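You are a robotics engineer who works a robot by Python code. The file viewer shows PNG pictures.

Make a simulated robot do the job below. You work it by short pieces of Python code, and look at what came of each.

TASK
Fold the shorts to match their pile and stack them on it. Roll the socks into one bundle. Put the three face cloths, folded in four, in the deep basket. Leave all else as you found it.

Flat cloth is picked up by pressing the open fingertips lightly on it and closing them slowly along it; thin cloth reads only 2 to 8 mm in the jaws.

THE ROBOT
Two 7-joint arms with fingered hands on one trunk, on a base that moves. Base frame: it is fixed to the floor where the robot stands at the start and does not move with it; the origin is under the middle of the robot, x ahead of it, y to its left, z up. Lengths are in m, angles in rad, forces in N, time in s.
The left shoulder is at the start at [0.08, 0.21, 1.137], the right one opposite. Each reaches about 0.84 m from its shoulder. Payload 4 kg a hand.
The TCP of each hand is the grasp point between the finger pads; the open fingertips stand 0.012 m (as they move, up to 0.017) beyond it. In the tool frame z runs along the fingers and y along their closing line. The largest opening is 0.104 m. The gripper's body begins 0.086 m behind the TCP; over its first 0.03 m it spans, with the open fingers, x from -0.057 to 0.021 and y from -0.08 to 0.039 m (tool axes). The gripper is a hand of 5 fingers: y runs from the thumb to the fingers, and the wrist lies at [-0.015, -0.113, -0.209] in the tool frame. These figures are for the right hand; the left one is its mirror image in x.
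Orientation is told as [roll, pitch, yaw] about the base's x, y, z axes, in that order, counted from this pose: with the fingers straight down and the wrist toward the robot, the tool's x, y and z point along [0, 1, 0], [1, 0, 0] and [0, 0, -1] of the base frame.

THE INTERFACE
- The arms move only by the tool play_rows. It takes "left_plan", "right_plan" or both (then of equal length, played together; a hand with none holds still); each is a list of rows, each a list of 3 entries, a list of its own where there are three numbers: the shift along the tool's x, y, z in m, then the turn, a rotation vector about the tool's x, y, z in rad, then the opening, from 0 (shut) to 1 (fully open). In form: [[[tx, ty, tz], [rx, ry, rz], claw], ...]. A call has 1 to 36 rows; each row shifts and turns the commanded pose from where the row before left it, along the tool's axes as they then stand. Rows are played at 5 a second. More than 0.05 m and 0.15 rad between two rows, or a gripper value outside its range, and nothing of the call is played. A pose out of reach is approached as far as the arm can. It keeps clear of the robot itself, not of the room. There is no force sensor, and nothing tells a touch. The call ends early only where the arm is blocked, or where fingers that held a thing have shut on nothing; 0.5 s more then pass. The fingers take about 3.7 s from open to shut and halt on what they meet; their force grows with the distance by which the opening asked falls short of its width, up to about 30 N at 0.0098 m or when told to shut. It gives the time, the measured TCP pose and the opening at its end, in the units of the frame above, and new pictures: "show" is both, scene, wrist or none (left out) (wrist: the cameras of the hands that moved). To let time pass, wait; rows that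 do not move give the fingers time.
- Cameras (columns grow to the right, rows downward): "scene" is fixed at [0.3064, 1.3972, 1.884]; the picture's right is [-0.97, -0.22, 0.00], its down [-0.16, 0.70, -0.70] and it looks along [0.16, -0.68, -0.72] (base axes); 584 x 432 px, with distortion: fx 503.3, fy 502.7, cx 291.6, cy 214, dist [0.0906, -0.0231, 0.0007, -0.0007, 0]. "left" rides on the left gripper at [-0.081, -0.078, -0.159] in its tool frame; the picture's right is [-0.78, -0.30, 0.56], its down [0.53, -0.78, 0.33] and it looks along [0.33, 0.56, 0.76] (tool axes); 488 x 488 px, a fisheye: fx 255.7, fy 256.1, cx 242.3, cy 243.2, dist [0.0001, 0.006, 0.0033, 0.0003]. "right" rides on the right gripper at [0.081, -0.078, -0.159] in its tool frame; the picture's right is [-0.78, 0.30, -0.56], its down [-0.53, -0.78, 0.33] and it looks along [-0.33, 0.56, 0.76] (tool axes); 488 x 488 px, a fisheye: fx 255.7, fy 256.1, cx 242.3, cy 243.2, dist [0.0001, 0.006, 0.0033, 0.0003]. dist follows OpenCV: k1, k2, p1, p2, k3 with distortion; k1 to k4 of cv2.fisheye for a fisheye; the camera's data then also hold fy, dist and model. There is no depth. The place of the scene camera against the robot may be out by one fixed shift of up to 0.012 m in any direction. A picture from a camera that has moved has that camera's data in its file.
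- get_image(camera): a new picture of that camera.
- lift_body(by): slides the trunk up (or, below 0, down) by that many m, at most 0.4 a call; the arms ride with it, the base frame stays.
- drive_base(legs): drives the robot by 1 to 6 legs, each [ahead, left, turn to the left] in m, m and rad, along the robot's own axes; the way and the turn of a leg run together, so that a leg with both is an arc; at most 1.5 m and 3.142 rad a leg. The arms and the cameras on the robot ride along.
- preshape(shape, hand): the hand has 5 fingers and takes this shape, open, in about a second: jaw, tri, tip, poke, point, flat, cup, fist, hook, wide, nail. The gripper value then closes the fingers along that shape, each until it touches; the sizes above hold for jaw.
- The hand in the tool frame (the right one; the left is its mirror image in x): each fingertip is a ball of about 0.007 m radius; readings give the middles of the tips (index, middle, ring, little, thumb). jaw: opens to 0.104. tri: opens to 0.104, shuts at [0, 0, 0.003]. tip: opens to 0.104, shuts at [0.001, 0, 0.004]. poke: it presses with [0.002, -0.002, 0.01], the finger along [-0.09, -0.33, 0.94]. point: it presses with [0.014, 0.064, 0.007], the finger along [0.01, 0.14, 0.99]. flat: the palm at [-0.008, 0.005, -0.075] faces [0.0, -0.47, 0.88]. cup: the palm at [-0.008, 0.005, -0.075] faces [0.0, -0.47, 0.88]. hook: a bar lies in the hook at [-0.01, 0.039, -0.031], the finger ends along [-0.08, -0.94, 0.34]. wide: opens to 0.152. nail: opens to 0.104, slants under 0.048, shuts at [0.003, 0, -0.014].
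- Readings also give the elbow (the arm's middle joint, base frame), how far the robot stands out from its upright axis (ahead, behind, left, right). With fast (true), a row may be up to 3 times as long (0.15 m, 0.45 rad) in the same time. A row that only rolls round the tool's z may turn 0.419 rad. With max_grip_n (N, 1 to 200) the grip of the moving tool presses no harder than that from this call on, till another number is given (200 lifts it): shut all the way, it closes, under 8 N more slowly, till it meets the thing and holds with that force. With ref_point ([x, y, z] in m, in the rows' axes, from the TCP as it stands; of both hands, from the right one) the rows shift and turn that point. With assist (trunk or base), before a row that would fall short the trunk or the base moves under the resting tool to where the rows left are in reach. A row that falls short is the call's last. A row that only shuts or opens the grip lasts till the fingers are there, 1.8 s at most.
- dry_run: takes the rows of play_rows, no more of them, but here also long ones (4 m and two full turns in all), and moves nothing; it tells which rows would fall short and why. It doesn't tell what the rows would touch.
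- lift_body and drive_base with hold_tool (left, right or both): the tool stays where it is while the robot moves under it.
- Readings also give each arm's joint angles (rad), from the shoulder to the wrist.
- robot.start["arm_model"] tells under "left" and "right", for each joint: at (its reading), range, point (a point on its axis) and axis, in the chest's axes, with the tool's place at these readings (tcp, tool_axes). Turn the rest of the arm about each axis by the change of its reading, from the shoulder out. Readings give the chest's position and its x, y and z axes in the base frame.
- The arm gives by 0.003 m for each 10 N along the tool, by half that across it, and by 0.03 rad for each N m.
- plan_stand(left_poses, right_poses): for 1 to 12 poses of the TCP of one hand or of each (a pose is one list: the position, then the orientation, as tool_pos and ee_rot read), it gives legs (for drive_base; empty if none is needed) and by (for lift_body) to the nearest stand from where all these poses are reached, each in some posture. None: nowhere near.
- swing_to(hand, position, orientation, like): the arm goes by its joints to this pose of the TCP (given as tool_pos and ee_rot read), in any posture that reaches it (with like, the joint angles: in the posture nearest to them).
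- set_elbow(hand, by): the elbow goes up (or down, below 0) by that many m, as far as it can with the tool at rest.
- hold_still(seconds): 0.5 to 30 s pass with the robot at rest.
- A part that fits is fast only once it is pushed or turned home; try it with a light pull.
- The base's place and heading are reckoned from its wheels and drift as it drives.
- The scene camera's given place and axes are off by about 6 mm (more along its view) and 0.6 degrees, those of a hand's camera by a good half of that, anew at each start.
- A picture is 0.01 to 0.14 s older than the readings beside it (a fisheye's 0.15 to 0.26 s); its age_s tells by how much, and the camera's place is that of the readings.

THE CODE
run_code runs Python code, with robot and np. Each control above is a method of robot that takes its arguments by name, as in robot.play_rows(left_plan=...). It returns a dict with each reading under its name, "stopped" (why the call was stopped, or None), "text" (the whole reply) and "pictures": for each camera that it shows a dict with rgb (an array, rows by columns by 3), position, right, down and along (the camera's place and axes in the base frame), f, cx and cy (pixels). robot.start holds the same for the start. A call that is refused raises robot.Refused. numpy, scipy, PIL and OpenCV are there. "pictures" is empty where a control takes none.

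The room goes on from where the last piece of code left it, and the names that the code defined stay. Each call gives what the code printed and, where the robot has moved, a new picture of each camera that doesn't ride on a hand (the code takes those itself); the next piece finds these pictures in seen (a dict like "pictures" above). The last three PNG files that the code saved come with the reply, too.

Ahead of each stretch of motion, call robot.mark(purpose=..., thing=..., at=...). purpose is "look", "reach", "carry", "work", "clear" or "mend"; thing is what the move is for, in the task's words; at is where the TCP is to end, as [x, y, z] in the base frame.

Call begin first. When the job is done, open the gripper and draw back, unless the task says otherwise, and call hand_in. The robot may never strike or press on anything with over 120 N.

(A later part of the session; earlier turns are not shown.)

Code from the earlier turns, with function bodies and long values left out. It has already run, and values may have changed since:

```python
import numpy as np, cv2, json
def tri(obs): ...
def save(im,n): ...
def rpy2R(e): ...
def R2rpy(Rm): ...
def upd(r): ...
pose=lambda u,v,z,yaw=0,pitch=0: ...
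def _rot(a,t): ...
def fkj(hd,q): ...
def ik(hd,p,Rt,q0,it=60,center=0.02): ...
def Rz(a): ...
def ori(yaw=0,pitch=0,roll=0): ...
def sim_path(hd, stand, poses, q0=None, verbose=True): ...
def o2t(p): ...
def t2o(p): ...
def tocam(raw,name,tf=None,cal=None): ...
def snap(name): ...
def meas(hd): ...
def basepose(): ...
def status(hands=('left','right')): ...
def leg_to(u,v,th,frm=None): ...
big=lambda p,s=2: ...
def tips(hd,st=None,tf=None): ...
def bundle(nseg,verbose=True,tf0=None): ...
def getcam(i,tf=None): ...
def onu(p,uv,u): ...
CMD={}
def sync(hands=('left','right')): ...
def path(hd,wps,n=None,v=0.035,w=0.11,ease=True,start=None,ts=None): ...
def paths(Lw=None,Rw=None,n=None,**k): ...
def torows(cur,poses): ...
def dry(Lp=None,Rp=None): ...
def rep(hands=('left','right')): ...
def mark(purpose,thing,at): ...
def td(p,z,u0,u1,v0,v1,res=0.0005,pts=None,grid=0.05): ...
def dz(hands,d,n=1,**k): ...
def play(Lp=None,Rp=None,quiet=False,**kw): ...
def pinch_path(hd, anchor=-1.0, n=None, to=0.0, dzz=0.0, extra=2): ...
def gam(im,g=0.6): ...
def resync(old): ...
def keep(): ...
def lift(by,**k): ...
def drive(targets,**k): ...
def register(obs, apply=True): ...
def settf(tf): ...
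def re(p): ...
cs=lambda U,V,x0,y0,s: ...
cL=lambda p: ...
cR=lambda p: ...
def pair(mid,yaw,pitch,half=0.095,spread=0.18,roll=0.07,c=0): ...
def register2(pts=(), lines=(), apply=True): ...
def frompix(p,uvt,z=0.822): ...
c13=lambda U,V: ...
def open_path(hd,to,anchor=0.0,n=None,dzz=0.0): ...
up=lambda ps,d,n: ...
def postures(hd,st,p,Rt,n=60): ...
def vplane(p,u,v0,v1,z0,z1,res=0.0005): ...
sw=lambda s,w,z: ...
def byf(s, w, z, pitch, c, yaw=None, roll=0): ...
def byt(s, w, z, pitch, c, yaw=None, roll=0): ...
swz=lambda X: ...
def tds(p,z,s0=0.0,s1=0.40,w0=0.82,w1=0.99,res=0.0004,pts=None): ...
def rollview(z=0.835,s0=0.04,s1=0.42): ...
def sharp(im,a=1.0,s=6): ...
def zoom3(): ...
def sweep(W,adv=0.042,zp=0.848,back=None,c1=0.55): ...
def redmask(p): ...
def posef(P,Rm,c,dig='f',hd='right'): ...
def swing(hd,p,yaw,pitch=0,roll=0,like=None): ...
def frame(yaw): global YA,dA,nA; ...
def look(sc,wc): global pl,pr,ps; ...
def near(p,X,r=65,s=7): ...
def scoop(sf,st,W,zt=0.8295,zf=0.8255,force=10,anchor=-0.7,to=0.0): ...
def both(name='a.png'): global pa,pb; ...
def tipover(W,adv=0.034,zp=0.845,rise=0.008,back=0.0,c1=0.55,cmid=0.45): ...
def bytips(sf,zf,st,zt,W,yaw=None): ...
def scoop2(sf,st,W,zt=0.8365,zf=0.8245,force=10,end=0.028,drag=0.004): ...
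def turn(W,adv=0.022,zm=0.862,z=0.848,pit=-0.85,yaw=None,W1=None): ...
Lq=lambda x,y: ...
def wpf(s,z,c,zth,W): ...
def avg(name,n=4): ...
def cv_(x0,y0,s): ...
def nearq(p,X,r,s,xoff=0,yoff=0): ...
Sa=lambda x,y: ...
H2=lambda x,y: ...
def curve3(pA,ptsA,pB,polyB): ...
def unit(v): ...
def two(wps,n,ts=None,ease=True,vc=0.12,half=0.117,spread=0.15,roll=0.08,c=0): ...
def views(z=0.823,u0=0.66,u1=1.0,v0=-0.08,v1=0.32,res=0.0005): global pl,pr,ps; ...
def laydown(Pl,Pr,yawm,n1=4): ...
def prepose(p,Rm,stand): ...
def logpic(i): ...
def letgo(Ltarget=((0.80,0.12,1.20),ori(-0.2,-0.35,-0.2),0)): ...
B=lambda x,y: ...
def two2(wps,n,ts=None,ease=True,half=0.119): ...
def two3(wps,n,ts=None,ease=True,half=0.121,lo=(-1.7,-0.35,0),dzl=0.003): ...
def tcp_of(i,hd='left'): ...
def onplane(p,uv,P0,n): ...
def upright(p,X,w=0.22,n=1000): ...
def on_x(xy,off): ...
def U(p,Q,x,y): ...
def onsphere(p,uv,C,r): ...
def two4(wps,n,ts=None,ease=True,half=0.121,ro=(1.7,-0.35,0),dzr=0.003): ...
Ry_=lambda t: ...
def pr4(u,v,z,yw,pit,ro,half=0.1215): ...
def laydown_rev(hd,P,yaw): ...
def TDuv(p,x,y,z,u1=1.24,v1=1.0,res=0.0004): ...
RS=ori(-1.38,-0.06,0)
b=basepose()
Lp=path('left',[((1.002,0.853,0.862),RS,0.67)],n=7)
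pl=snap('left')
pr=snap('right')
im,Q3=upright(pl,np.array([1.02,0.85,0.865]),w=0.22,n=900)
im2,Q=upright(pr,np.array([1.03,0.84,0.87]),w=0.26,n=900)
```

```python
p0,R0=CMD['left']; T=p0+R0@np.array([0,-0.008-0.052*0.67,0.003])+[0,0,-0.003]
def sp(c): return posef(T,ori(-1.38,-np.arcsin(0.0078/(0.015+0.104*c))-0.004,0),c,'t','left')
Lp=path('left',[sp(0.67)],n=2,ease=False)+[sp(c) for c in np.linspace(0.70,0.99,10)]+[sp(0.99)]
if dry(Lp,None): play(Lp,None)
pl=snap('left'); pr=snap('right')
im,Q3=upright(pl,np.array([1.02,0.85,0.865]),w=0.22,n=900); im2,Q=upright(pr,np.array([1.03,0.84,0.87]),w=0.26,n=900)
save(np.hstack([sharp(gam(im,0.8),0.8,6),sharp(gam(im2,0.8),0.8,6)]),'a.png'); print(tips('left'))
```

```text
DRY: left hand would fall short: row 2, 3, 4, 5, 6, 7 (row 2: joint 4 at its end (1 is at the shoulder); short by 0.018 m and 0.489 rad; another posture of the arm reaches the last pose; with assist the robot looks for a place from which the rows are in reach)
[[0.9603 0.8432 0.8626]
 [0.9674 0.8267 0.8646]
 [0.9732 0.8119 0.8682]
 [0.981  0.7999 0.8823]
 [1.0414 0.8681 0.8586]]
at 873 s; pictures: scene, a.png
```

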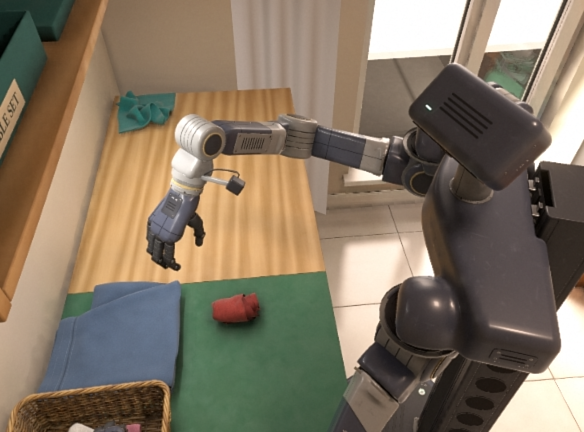

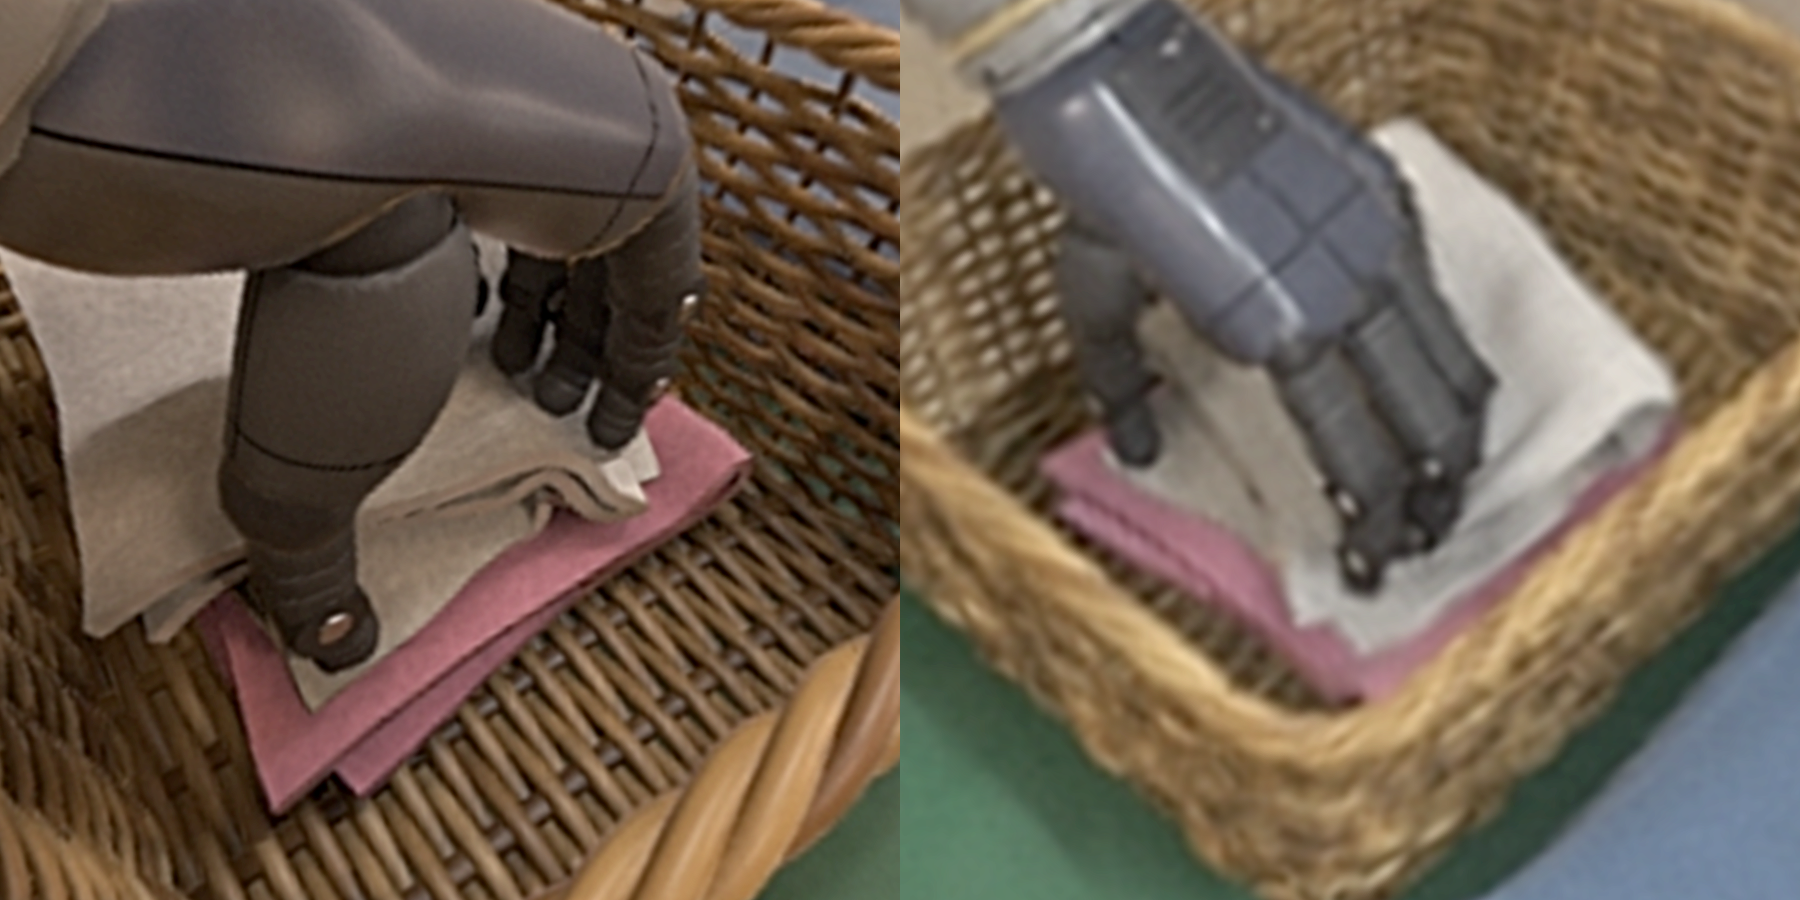

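```python
import types,dis,builtins
R0=np.array([[0,1,0],[1,0,0],[0,0,-1.]])
used={}
def gl(code,out):
    for ins in dis.get_instructions(code):
        if ins.opname in('LOAD_GLOBAL',): out.add(ins.argval)
    for c in code.co_consts:
        if isinstance(c,types.CodeType): gl(c,out)
for n_,f_ in list(globals().items()):
    if isinstance(f_,types.FunctionType) and f_.__globals__ is globals():
        s_=set(); gl(f_.__code__,s_)
        for g_ in s_:
            if g_ in globals() and not callable(globals()[g_]) and not isinstance(globals()[g_],types.ModuleType): used.setdefault(g_,[]).append(n_)
print({k:v[:4] for k,v in used.items()})
print(tips('left'),R2rpy(CMD['left'][1]),R2rpy(meas('left')[1]))
```

```text
{'A0': ['tb', 'bt', 'pose', 'tocam'], 'R0': ['rpy2R', 'R2rpy'], 'AM': ['fk'], 'ST': ['upd', 'sim_path', 'snap', 'meas'], '_M': ['fkj', 'ik'], 'TF': ['o2t', 't2o', 'tocam', 'snap'], 'CAL': ['tocam'], 'LOG': ['snap', 'bundle', 'getcam', 'logpic'], 'robot': ['snap', 'dry', 'play', 'mark'], 'ZFIX': ['bundle'], 'F': ['bundle'], 'SEG': ['bundle'], 'KNOWN': ['bundle'], 'CMD': ['sync', 'path', 'dry', 'play'], 'CLAW': ['path', 'play', 'pinch_path', 'open_path'], 'am': ['postures'], 'rng': ['postures'], 'dA': ['sw', 'swz', 'tds', 'turn'], 'nA': ['sw', 'swz', 'tds'], 'YA': ['byf', 'byt', 'turn', 'frame'], 'pl': ['rollview', 'zoom3', 'look', 'views'], 'pr': ['rollview', 'zoom3', 'look', 'views'], 'ps': ['rollview', 'zoom3', 'look'], 'pa': ['both'], 'pb': ['both'], 'THING': ['letgo'], 'Q': ['on_x'], 'ex': ['on_x'], 'o': ['on_x'], 'ey': ['on_x'], 'P_': ['on_x'], 'T': ['sp']}
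[[1.0037 0.81   0.8624]
 [1.0213 0.8138 0.8633]
 [1.0372 0.8166 0.8659]
 [1.0514 0.822  0.8791]
 [0.9945 0.8943 0.8592]] [ 0.   -0.06 -1.38] [-0.004  -0.061  -1.3809]
at 873 s; pictures: none, as the robot has not moved
```

```python
pc_,Rc_=CMD['left']; T=pc_+Rc_@np.array([0,-0.008-0.052*0.67,0.003])+[0,0,-0.003]
Lp=path('left',[sp(0.67)],n=2,ease=False)+[sp(c) for c in np.linspace(0.70,0.99,10)]+[sp(0.99)]
print(Lp[1][0],R2rpy(Lp[1][1]),Lp[-1][0],R2rpy(Lp[-1][1]))
if dry(Lp,None): play(Lp,None)
pl=snap('left'); pr=snap('right')
im,Q3=upright(pl,np.array([1.02,0.85,0.865]),w=0.22,n=900); im2,Q=upright(pr,np.array([1.03,0.84,0.87]),w=0.26,n=900)
save(np.hstack([sharp(gam(im,0.8),0.8,6),sharp(gam(im2,0.8),0.8,6)]),'a.png'); print(tips('left'))
```

```text
[1.002  0.8532 0.8605] [ 0.     -0.0962 -1.38  ] [1.0051 0.8368 0.8606] [ 0.     -0.0702 -1.38  ]
DRY: every row is in reach
l t=876.0 p [1.0053 0.8363 0.8621] d(mm) [ 0.2 -0.4  1.5] dR [-0.002  0.002 -0.002] gap 0.095 tipz [0.8583 0.8554 0.8595 0.8788 0.849 ] elb [0.7  1.01 1.06]
[[1.0106 0.7778 0.8653]
 [1.0272 0.7785 0.8624]
 [1.0438 0.784  0.8665]
 [1.0581 0.7901 0.8858]
 [0.9942 0.8935 0.856 ]]
at 876 s; pictures: scene, a.png
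```

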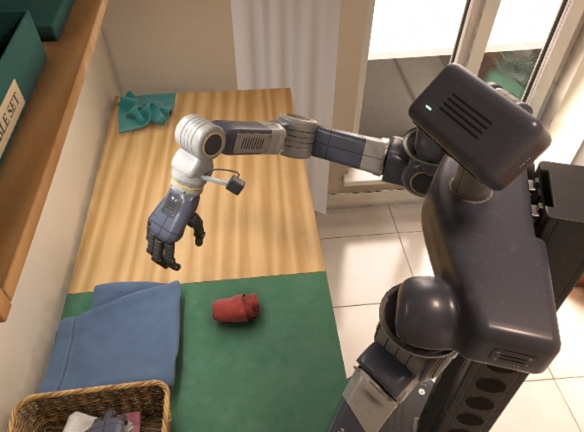

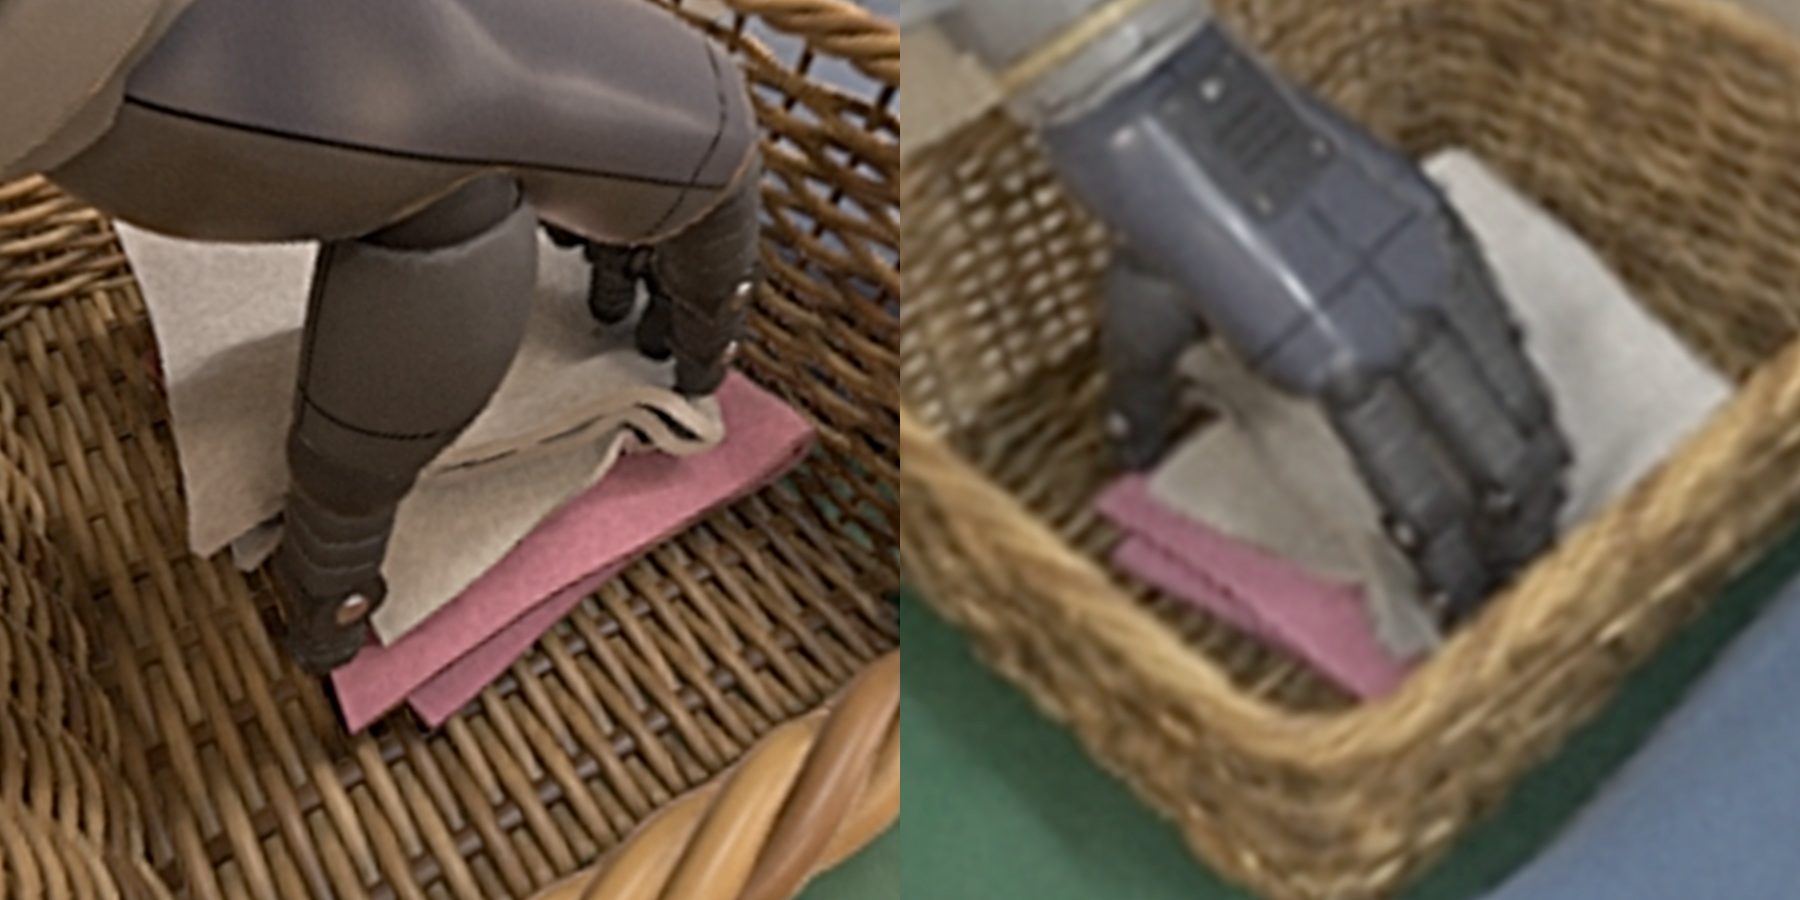

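```python
pl=avg('left',3)
save(np.hstack([gam(td(pl,0.845,0.92,1.18,0.72,0.98,res=0.0003,pts=tips('left')),0.7),gam(td(pr,0.845,0.92,1.18,0.72,0.98,res=0.0003,pts=tips('left')),0.7)]),'a.png')
for k,a_,b_ in [('F open',(385,645),(247,487)),('pink corner',(352,737),(196,500)),('pink inner',(430,727),(213,553)),('T open',(203,558),(280,362))]:
    print(k,tri([(pl,U(pl,Q3,*a_)),(pr,U(pr,Q,*b_))]))
```

```text
F open (array([0.9891, 0.8847, 0.8507]), [0.0004, 0.0004])
pink corner (array([0.9791, 0.8989, 0.8405]), [0.0014, 0.0014])
pink inner (array([0.9725, 0.8826, 0.8365]), [0.0001, 0.0001])
T open (array([1.028 , 0.9124, 0.8553]), [0.0005, 0.0005])
at 878 s; pictures: a.png
```

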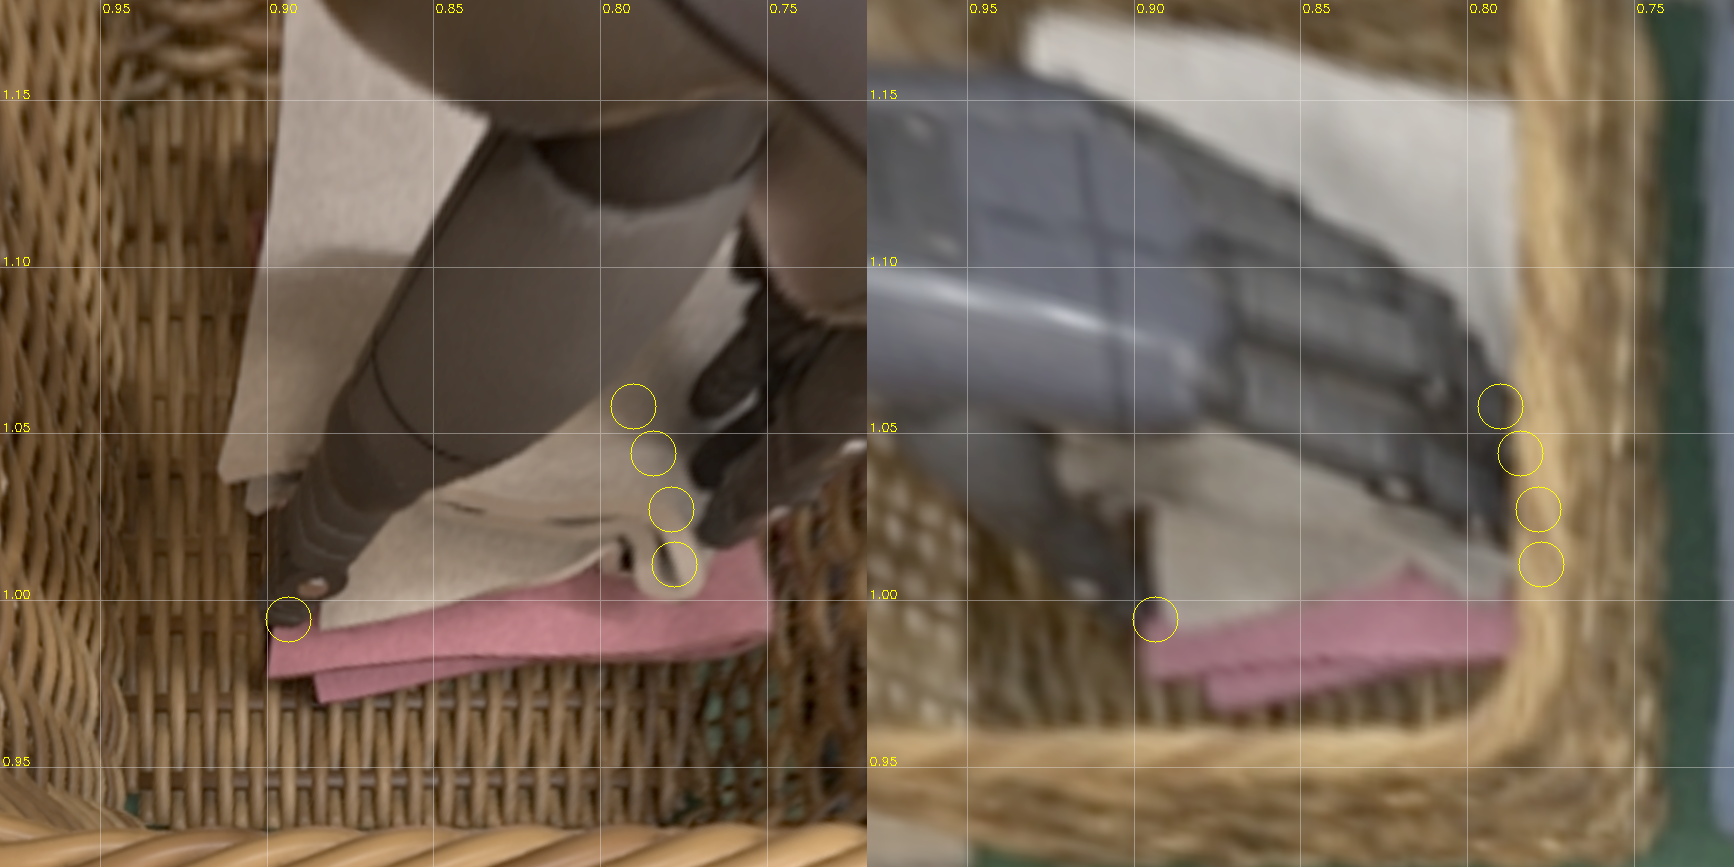

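```python
pc_,Rc_=CMD['left']; Fi=pc_+Rc_@np.array([-0.006,0.007+0.052*0.99,0.004])+[0,0.001,0]
def spf(c,dz,yaw=-1.44): return posef(Fi,ori(yaw,-np.arcsin((dz+0.001)/(0.015+0.104*c)),0),c,'f','left')
Lp=[spf(0.99,0.001,-1.39),spf(0.96,-0.004,-1.40)]+[spf(c,-0.004,y) for c,y in zip(np.linspace(0.91,0.70,6),np.linspace(-1.41,-1.44,6))]+[spf(0.70,0.001),spf(0.70,0.007),spf(0.70,0.011),spf(0.70,0.0115)]
if dry(Lp,None): play(Lp,None)
print(tips('left'))
pl=snap('left'); pr=snap('right')
im,Q3=upright(pl,np.array([1.02,0.84,0.86]),w=0.22,n=900); im2,Q=upright(pr,np.array([1.03,0.84,0.87]),w=0.26,n=900)
save(np.hstack([sharp(gam(im,0.8),0.8,6),sharp(gam(im2,0.8),0.8,6)]),'a.png')
```

```text
DRY: every row is in reach
l t=883.5 p [1.011  0.8222 0.8606] d(mm) [ 0.4 -0.8  2.1] dR [ 0.003  0.    -0.007] gap 0.0502 tipz [0.8545 0.8544 0.8575 0.8701 0.8471] elb [0.71 0.99 1.06]
[[1.0098 0.7885 0.8615]
 [1.0256 0.7872 0.8614]
 [1.0425 0.7944 0.8645]
 [1.0576 0.7969 0.8771]
 [1.0077 0.8486 0.8541]]
at 884 s; pictures: scene, a.png
```

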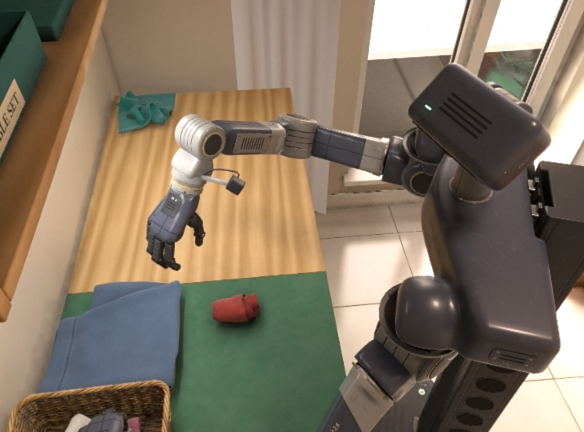

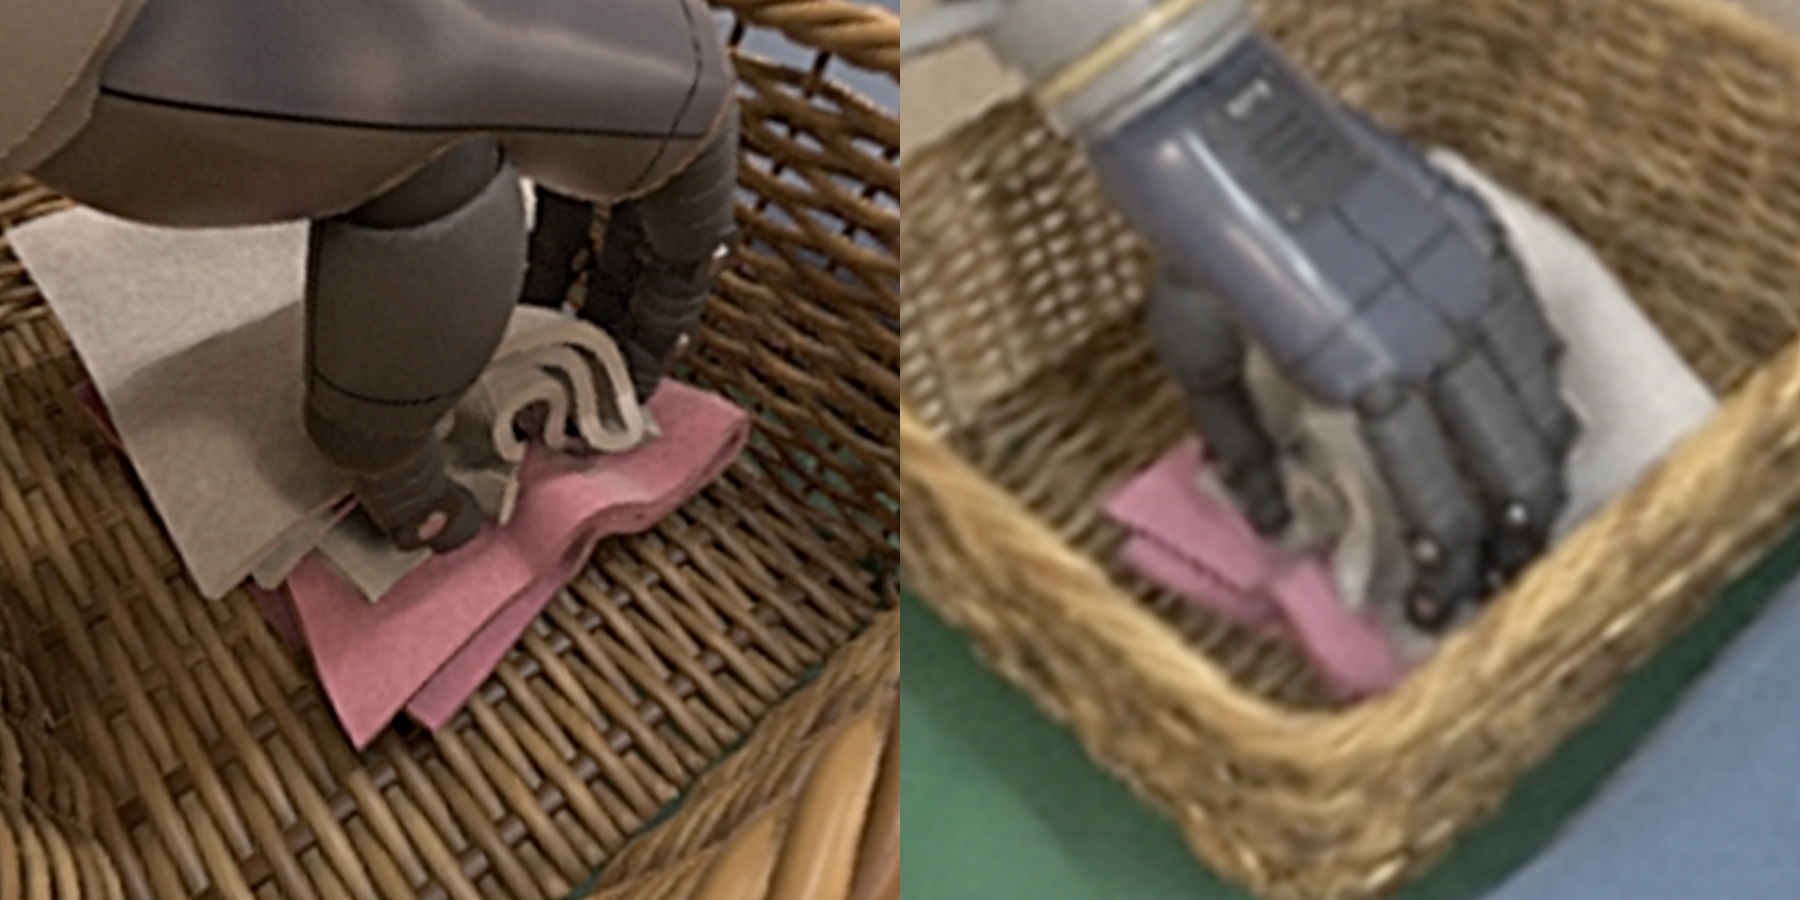

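```python
def sp2(c,vf,zf=0.8605,zt=0.8495,yaw=-1.46):
    return posef(np.array([1.0098,vf,zf]),ori(yaw,-np.arcsin((zf-zt+0.001)/(0.015+0.104*c)),0),c,'f','left')
cs=np.linspace(0.5,1.0,14)
Lp=[sp2(0.5,0.7885,zf=0.860,zt=0.8505,yaw=-1.445)]+[sp2(c,0.7885-0.006*(c-0.5)/0.5) for c in cs[1:]]+[sp2(1.0,0.7825)]*2
print(Lp[0][0],R2rpy(Lp[0][1]),CMD['left'][0],R2rpy(CMD['left'][1]),Lp[-1][0])
if dry(Lp,None): play(Lp,None)
print(tips('left'))
pl=snap('left'); pr=snap('right')
im,Q3=upright(pl,np.array([1.02,0.84,0.86]),w=0.22,n=900); im2,Q=upright(pr,np.array([1.03,0.84,0.87]),w=0.26,n=900)
save(np.hstack([sharp(gam(im,0.8),0.8,6),sharp(gam(im2,0.8),0.8,6)]),'a.png')
```

```text
[1.0116 0.8222 0.8588] [ 0.     -0.1574 -1.445 ] [1.0106 0.823  0.8585] [ 0.     -0.1429 -1.44  ] [1.0092 0.8419 0.8585]
DRY: every row is in reach
l t=887.3 p [1.009  0.8416 0.86  ] d(mm) [-0.3 -0.3  1.5] dR [ 0.003  0.002 -0.003] gap 0.0964 tipz [0.8545 0.8541 0.8592 0.8747 0.8457] elb [0.71 1.   1.06]
[[1.0092 0.7852 0.8615]
 [1.027  0.7842 0.8611]
 [1.0432 0.7848 0.8662]
 [1.0567 0.7939 0.8817]
 [1.0022 0.9011 0.8527]]
at 888 s; pictures: scene, a.png
```

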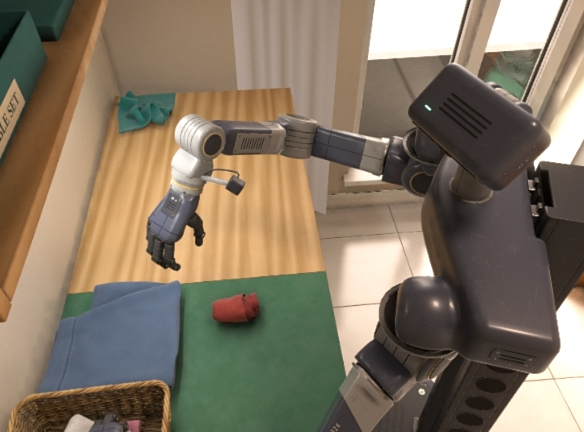

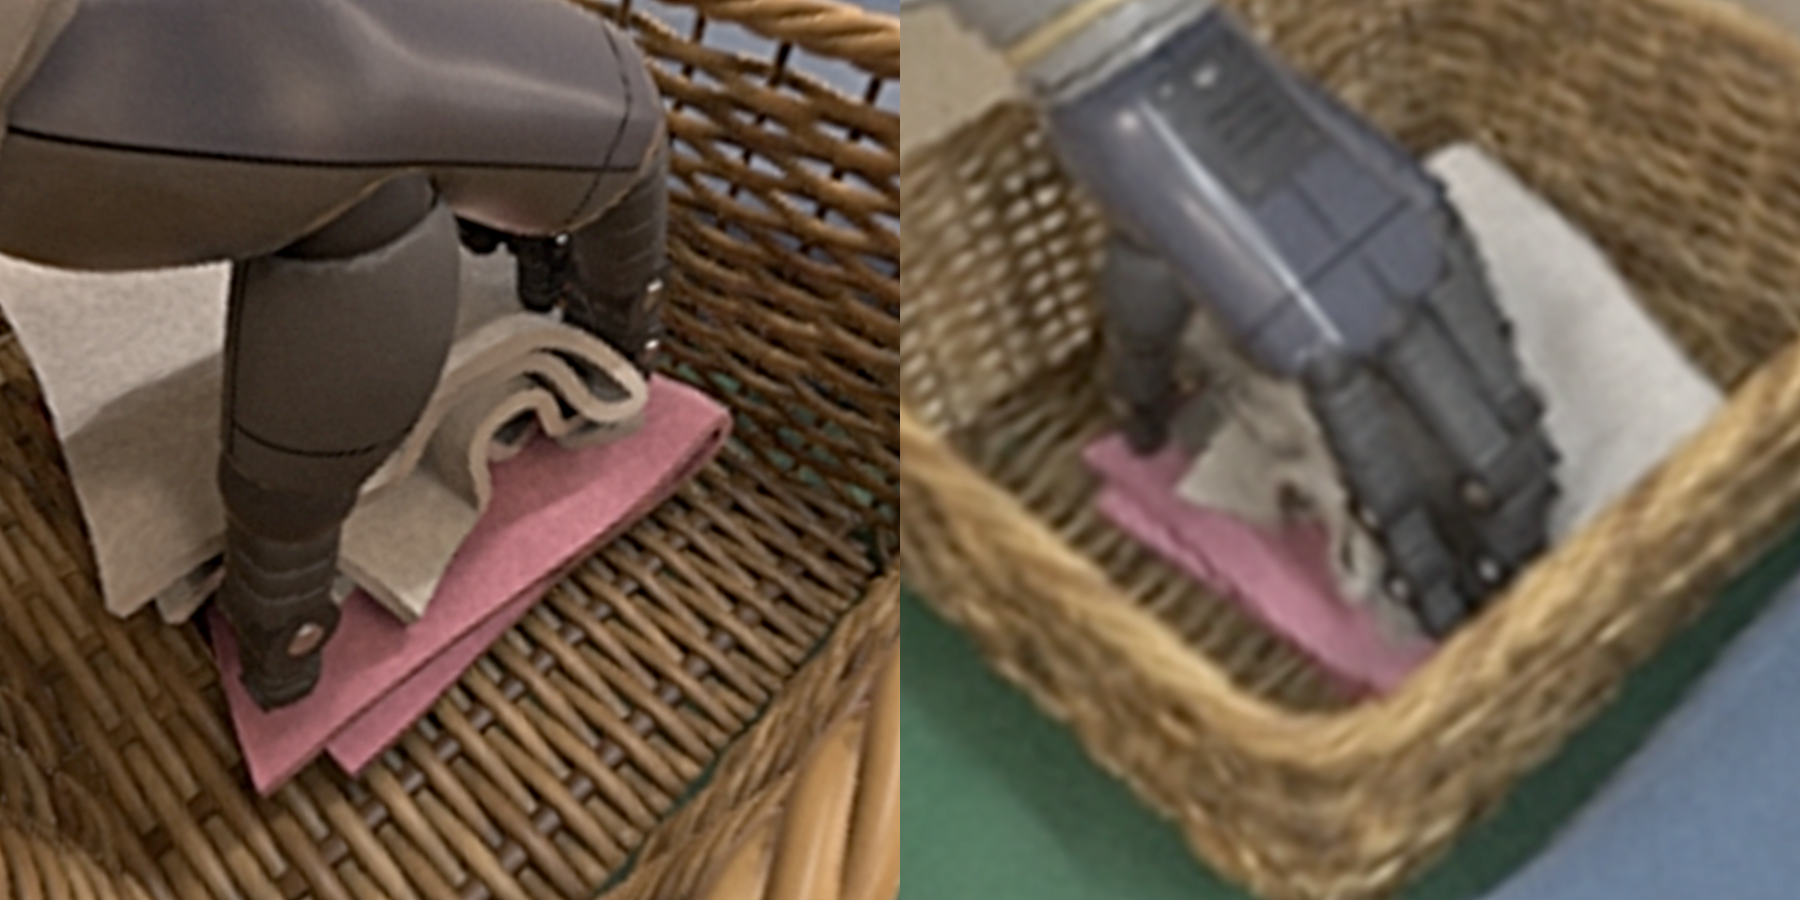

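```python
Lp=path('left',[((1.009,0.843,0.885),ori(-1.46,-0.1,0),1.0),((1.012,0.846,0.935),ori(-1.46,-0.1,0),0.8)],n=7)
mark('mend','white face cloth',(1.012,0.846,0.935))
if dry(Lp,None): play(Lp,None,max_grip_n=200)
pl=avg('left',2); pr=avg('right',2)
im,Q3=upright(pl,np.array([1.04,0.83,0.86]),w=0.24,n=900); im2,Q=upright(pr,np.array([1.04,0.83,0.87]),w=0.26,n=900)
save(np.hstack([sharp(gam(im,0.8),0.8,6),sharp(gam(im2,0.8),0.8,6)]),'a.png')
```

```text
DRY: every row is in reach
l t=889.6 p [1.0114 0.846  0.9362] d(mm) [-0.6  0.   1.2] dR [ 0.002  0.004 -0.001] gap 0.0861 tipz [0.9276 0.9301 0.9336 0.9489 0.921 ] elb [0.71 1.01 1.1 ]
at 890 s; pictures: scene, a.png
```

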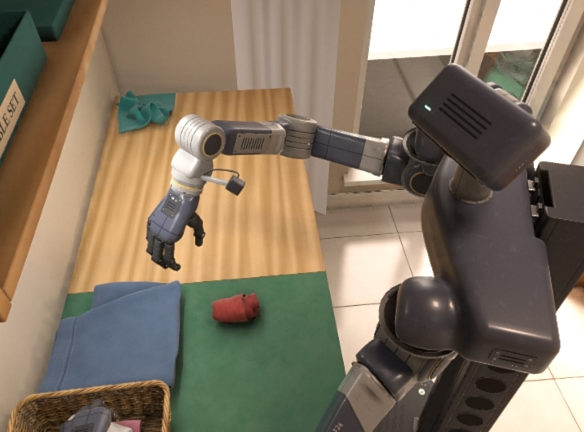

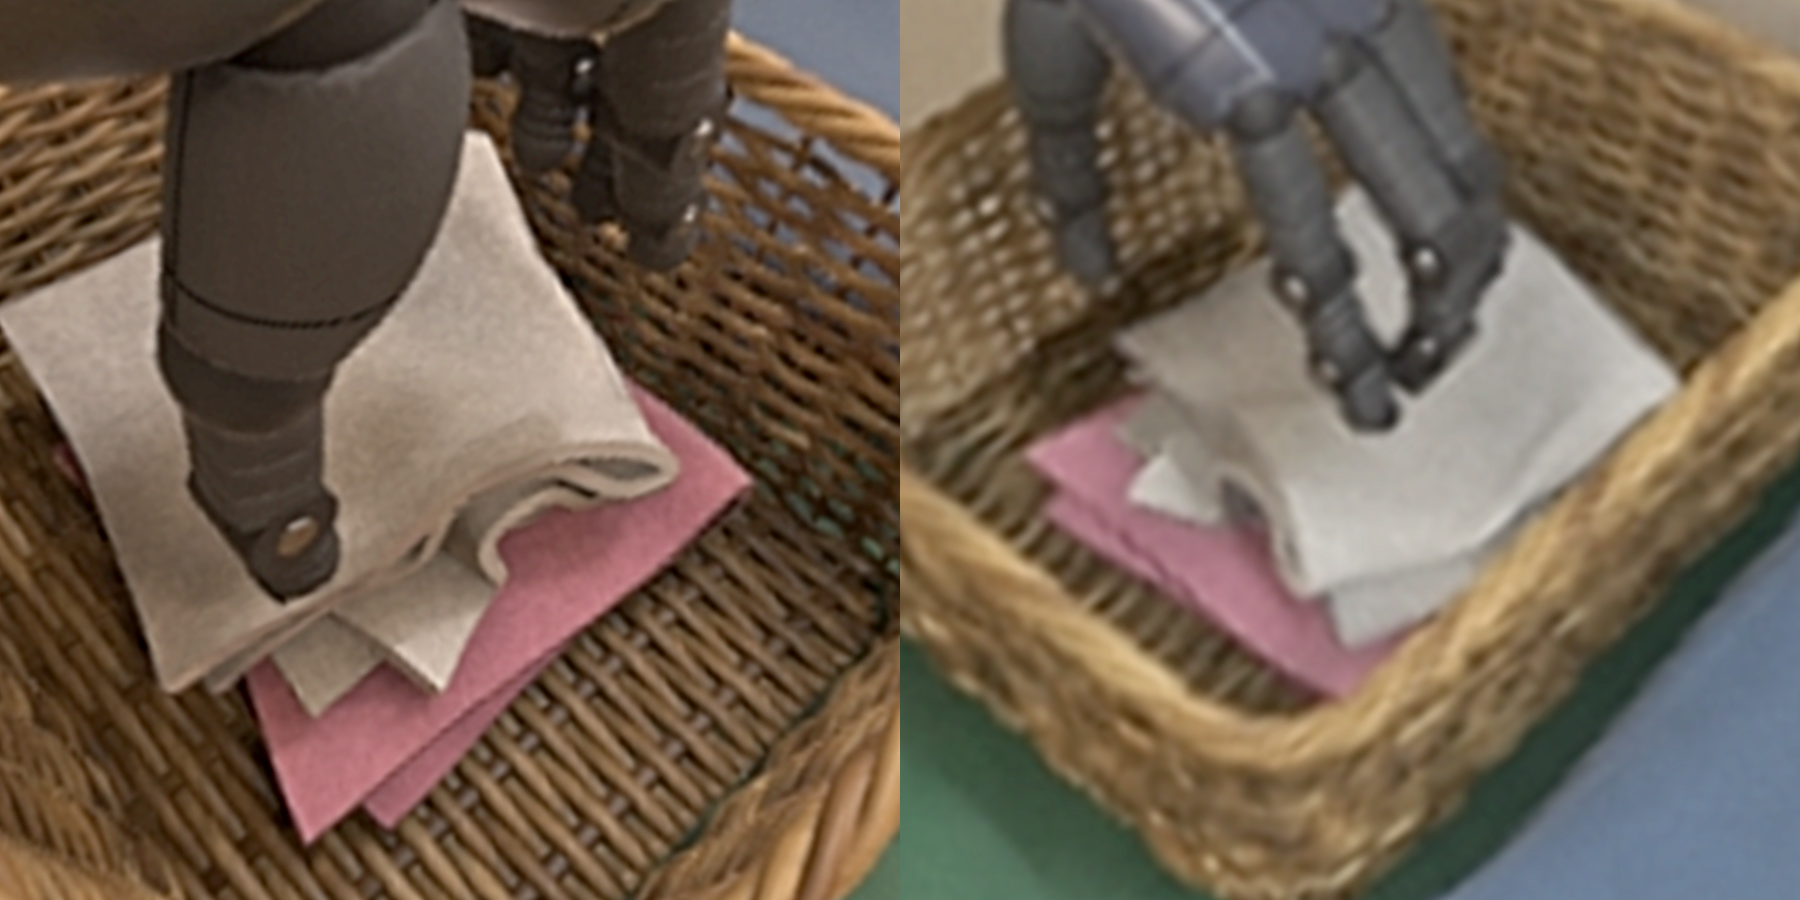

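```python
print('T outer edge'); Te=curve3(pl,[U(pl,Q3,x,y) for x,y in[(170,692),(240,645),(300,605),(380,560),(430,530),(470,490),(540,458),(620,445),(672,460)]],pr,[U(pr,Q,x,y) for x,y in[(212,340),(260,385),(300,430),(345,470),(375,500),(395,545),(412,590)]])
for k,a_,b_ in [('T outer corner',(170,692),(212,340)),('T inner corner',(215,692),(222,375)),('F inner corner',(443,692),(226,497)),('F outer corner',(316,718),(213,428)),('F arch foot',(498,582),(322,525)),('F arch top',(505,520),(328,472)),('T closed',(676,470),(410,595)),('pink corner',(308,843),(126,455)),('fold open',(2,315),(452,185))]:
    print(k,tri([(pl,U(pl,Q3,*a_)),(pr,U(pr,Q,*b_))]))
save(np.hstack([sharp(gam(upright(pl,np.array([1.01,0.85,0.865]),w=0.14,n=900)[0],0.7),0.8,8),sharp(gam(upright(pr,np.array([1.01,0.85,0.865]),w=0.16,n=900)[0],0.8),0.8,10)]),'a.png')
```

```text
T outer edge
[1.0479 0.9212 0.8268] 0.0004 40
[1.0335 0.9033 0.8521] 0.0022 39
[1.023  0.8898 0.8704] 0.0036 39
[1.0106 0.8748 0.8906] 0.0036 39
[1.0038 0.8663 0.9021] 0.0039 39
[0.991  0.8665 0.9302] 0.0068 0
[0.9867 0.8543 0.934 ] 0.0055 17
[0.9816 0.8412 0.9348] 0.0005 40
[0.9917 0.8015 0.8806] 0.0 191
T outer corner (array([1.0321, 0.9228, 0.8589]), [0.0005, 0.0005])
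T inner corner (array([1.028 , 0.9145, 0.8522]), [0.0007, 0.0007])
F inner corner (array([0.9919, 0.8748, 0.8555]), [0.0, 0.0])
F outer corner (array([1.0089, 0.9001, 0.8521]), [0.001, 0.001])
F arch foot (array([1.0034, 0.8461, 0.8563]), [0.0006, 0.0006])
F arch top (array([1.0051, 0.8434, 0.8807]), [0.0009, 0.0009])
T closed (array([0.9907, 0.7997, 0.8756]), [0.0, 0.0])
pink corner (array([0.9891, 0.9181, 0.8434]), [0.0001, 0.0001])
fold open (array([1.123 , 0.9005, 0.8868]), [0.0081, 0.0081])
at 890 s; pictures: a.png
```

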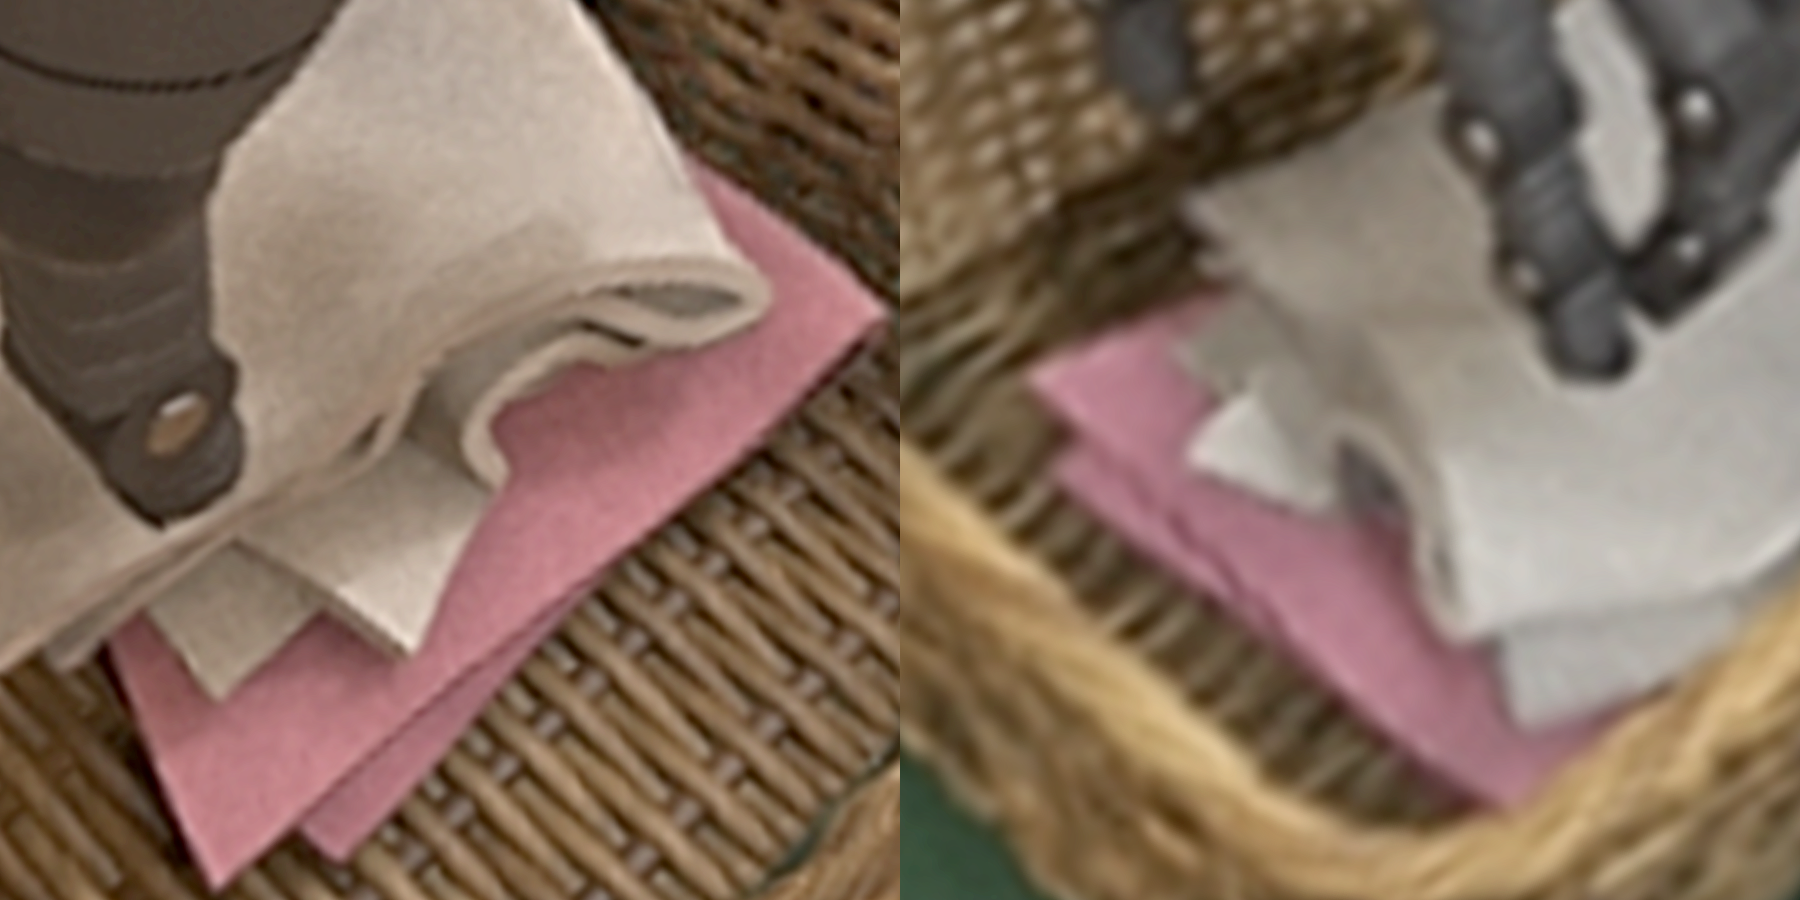

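```python
print('fold closed',tri([(pl,U(pl,Q3,483,135)),(pr,U(pr,Q,780,383))]))
print('fold line'); _=curve3(pr,[U(pr,Q,x,y) for x,y in[(615,228),(680,285),(740,345)]],pl,[U(pl,Q3,x,y) for x,y in[(2,315),(158,238),(470,130)]])
save(np.hstack([gam(td(p,0.872,0.92,1.22,0.72,0.98,res=0.0003),0.8) for p in (pl,pr)]),'a.png')
```

```text
fold closed (array([1.1025, 0.7634, 0.8933]), [0.0024, 0.0024])
fold line
[1.1354 0.847  0.8821] 0.0001 76
[1.1309 0.8176 0.8796] 0.0 116
[1.1188 0.7865 0.8837] 0.0 162
at 890 s; pictures: a.png
```

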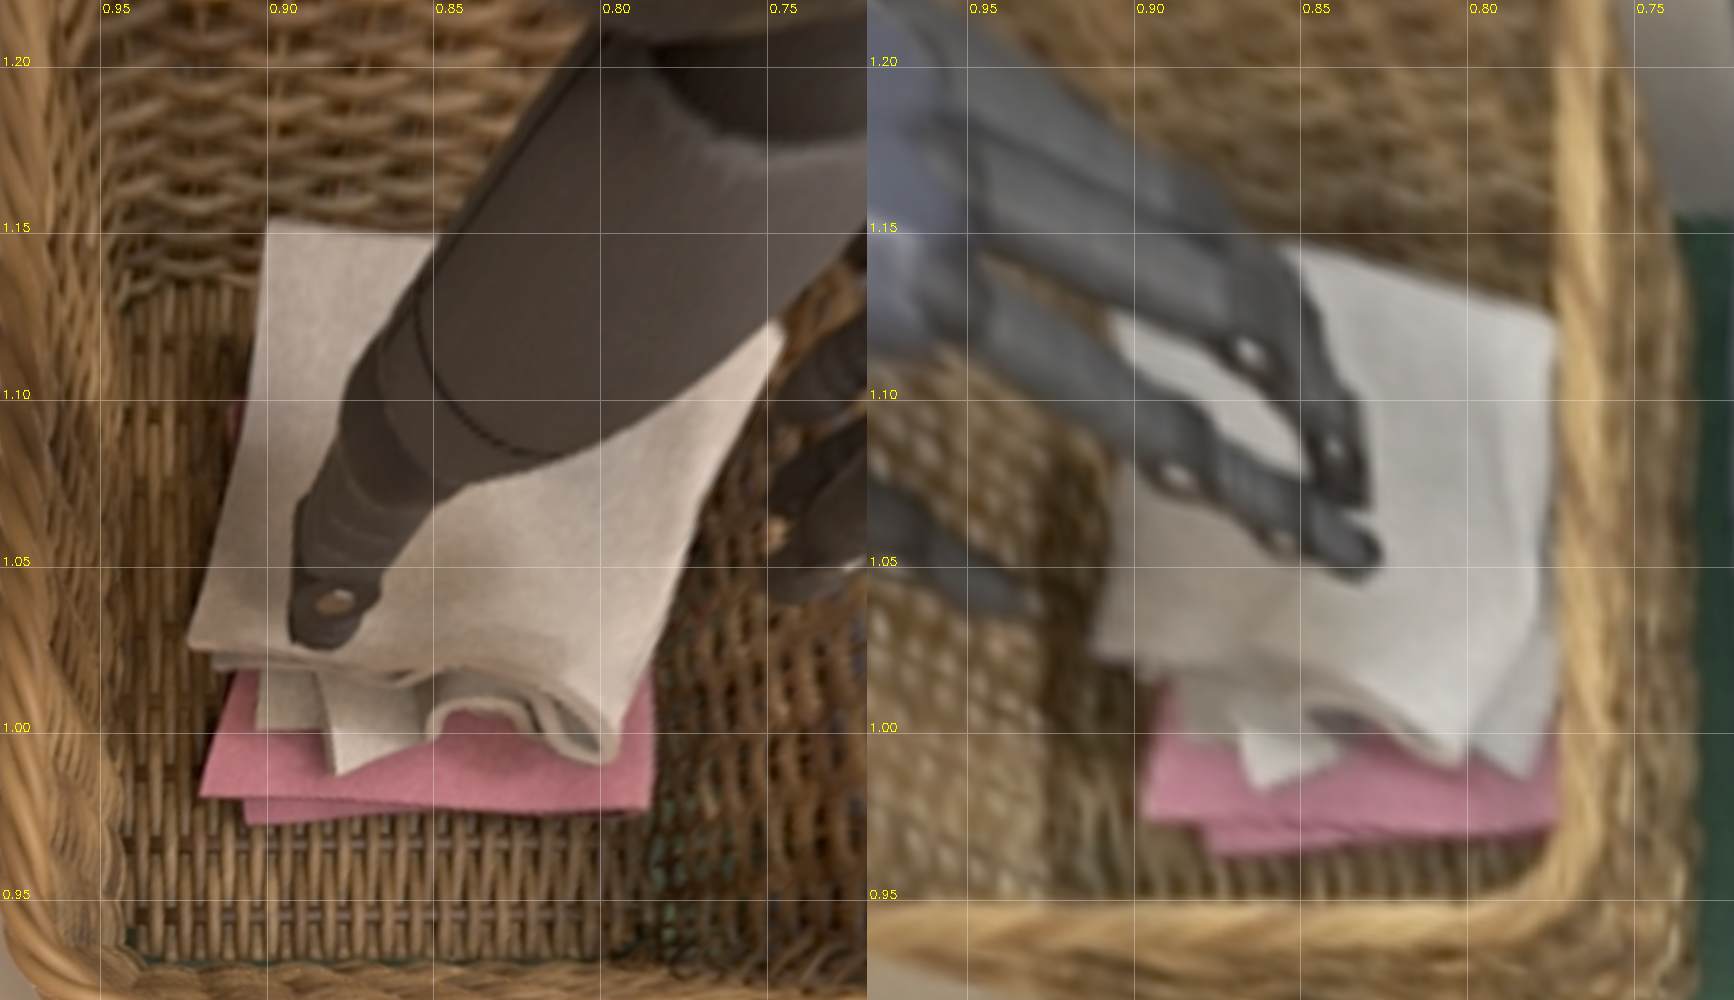

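```python
RF=ori(-0.12,-0.12,0)
Lp=path('left',[((1.06,0.852,0.965),ori(-0.75,-0.1,0),0.62),((1.116,0.858,0.95),RF,0.5),((1.118,0.858,0.905),RF,0.5)],n=17,ts=[0.4,0.8,1])
b=basepose(); sim_path('left',b,[(p,R) for p,R,c in Lp[4::4]])
mark('mend','white face cloth',(1.118,0.858,0.875))
if dry(Lp,None): play(Lp,None,max_grip_n=200)
pl=snap('left'); pr=snap('right')
im2,Q=upright(pr,np.array([1.09,0.84,0.88]),w=0.26,n=900)
save(np.hstack([gam(td(pl,0.878,0.95,1.22,0.72,0.98,res=0.0003,pts=tips('left')),0.8)[:900],sharp(gam(im2,0.8),0.8,6)]),'a.png')
```

```text
left [1.04 0.85 0.96] err 0.000 0.00 q [ 1.01  1.29 -1.1   0.9   1.65 -1.28 -0.95] elbow [0.69 1.02 1.09]
left [1.082 0.855 0.963] err 0.000 0.00 q [ 1.02  1.31 -1.2   1.02  1.37 -1.02 -0.33] elbow [0.69 1.03 1.1 ]
left [1.117 0.858 0.947] err 0.000 0.00 q [ 0.94  1.32 -1.3   1.01  1.01 -0.92  0.3 ] elbow [0.71 1.01 1.11]
left [1.118 0.858 0.905] err 0.000 0.00 q [ 0.92  1.25 -1.32  0.97  0.96 -0.84  0.29] elbow [0.71 1.01 1.09]
DRY: every row is in reach
l t=893.3 p [1.1172 0.8575 0.9057] d(mm) [-0.8 -0.5  0.7] dR [0.003 0.007 0.003] gap 0.0515 tipz [0.899  0.8984 0.9022 0.915  0.892 ] elb [0.71 1.02 1.1 ]
at 893 s; pictures: scene, a.png
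```

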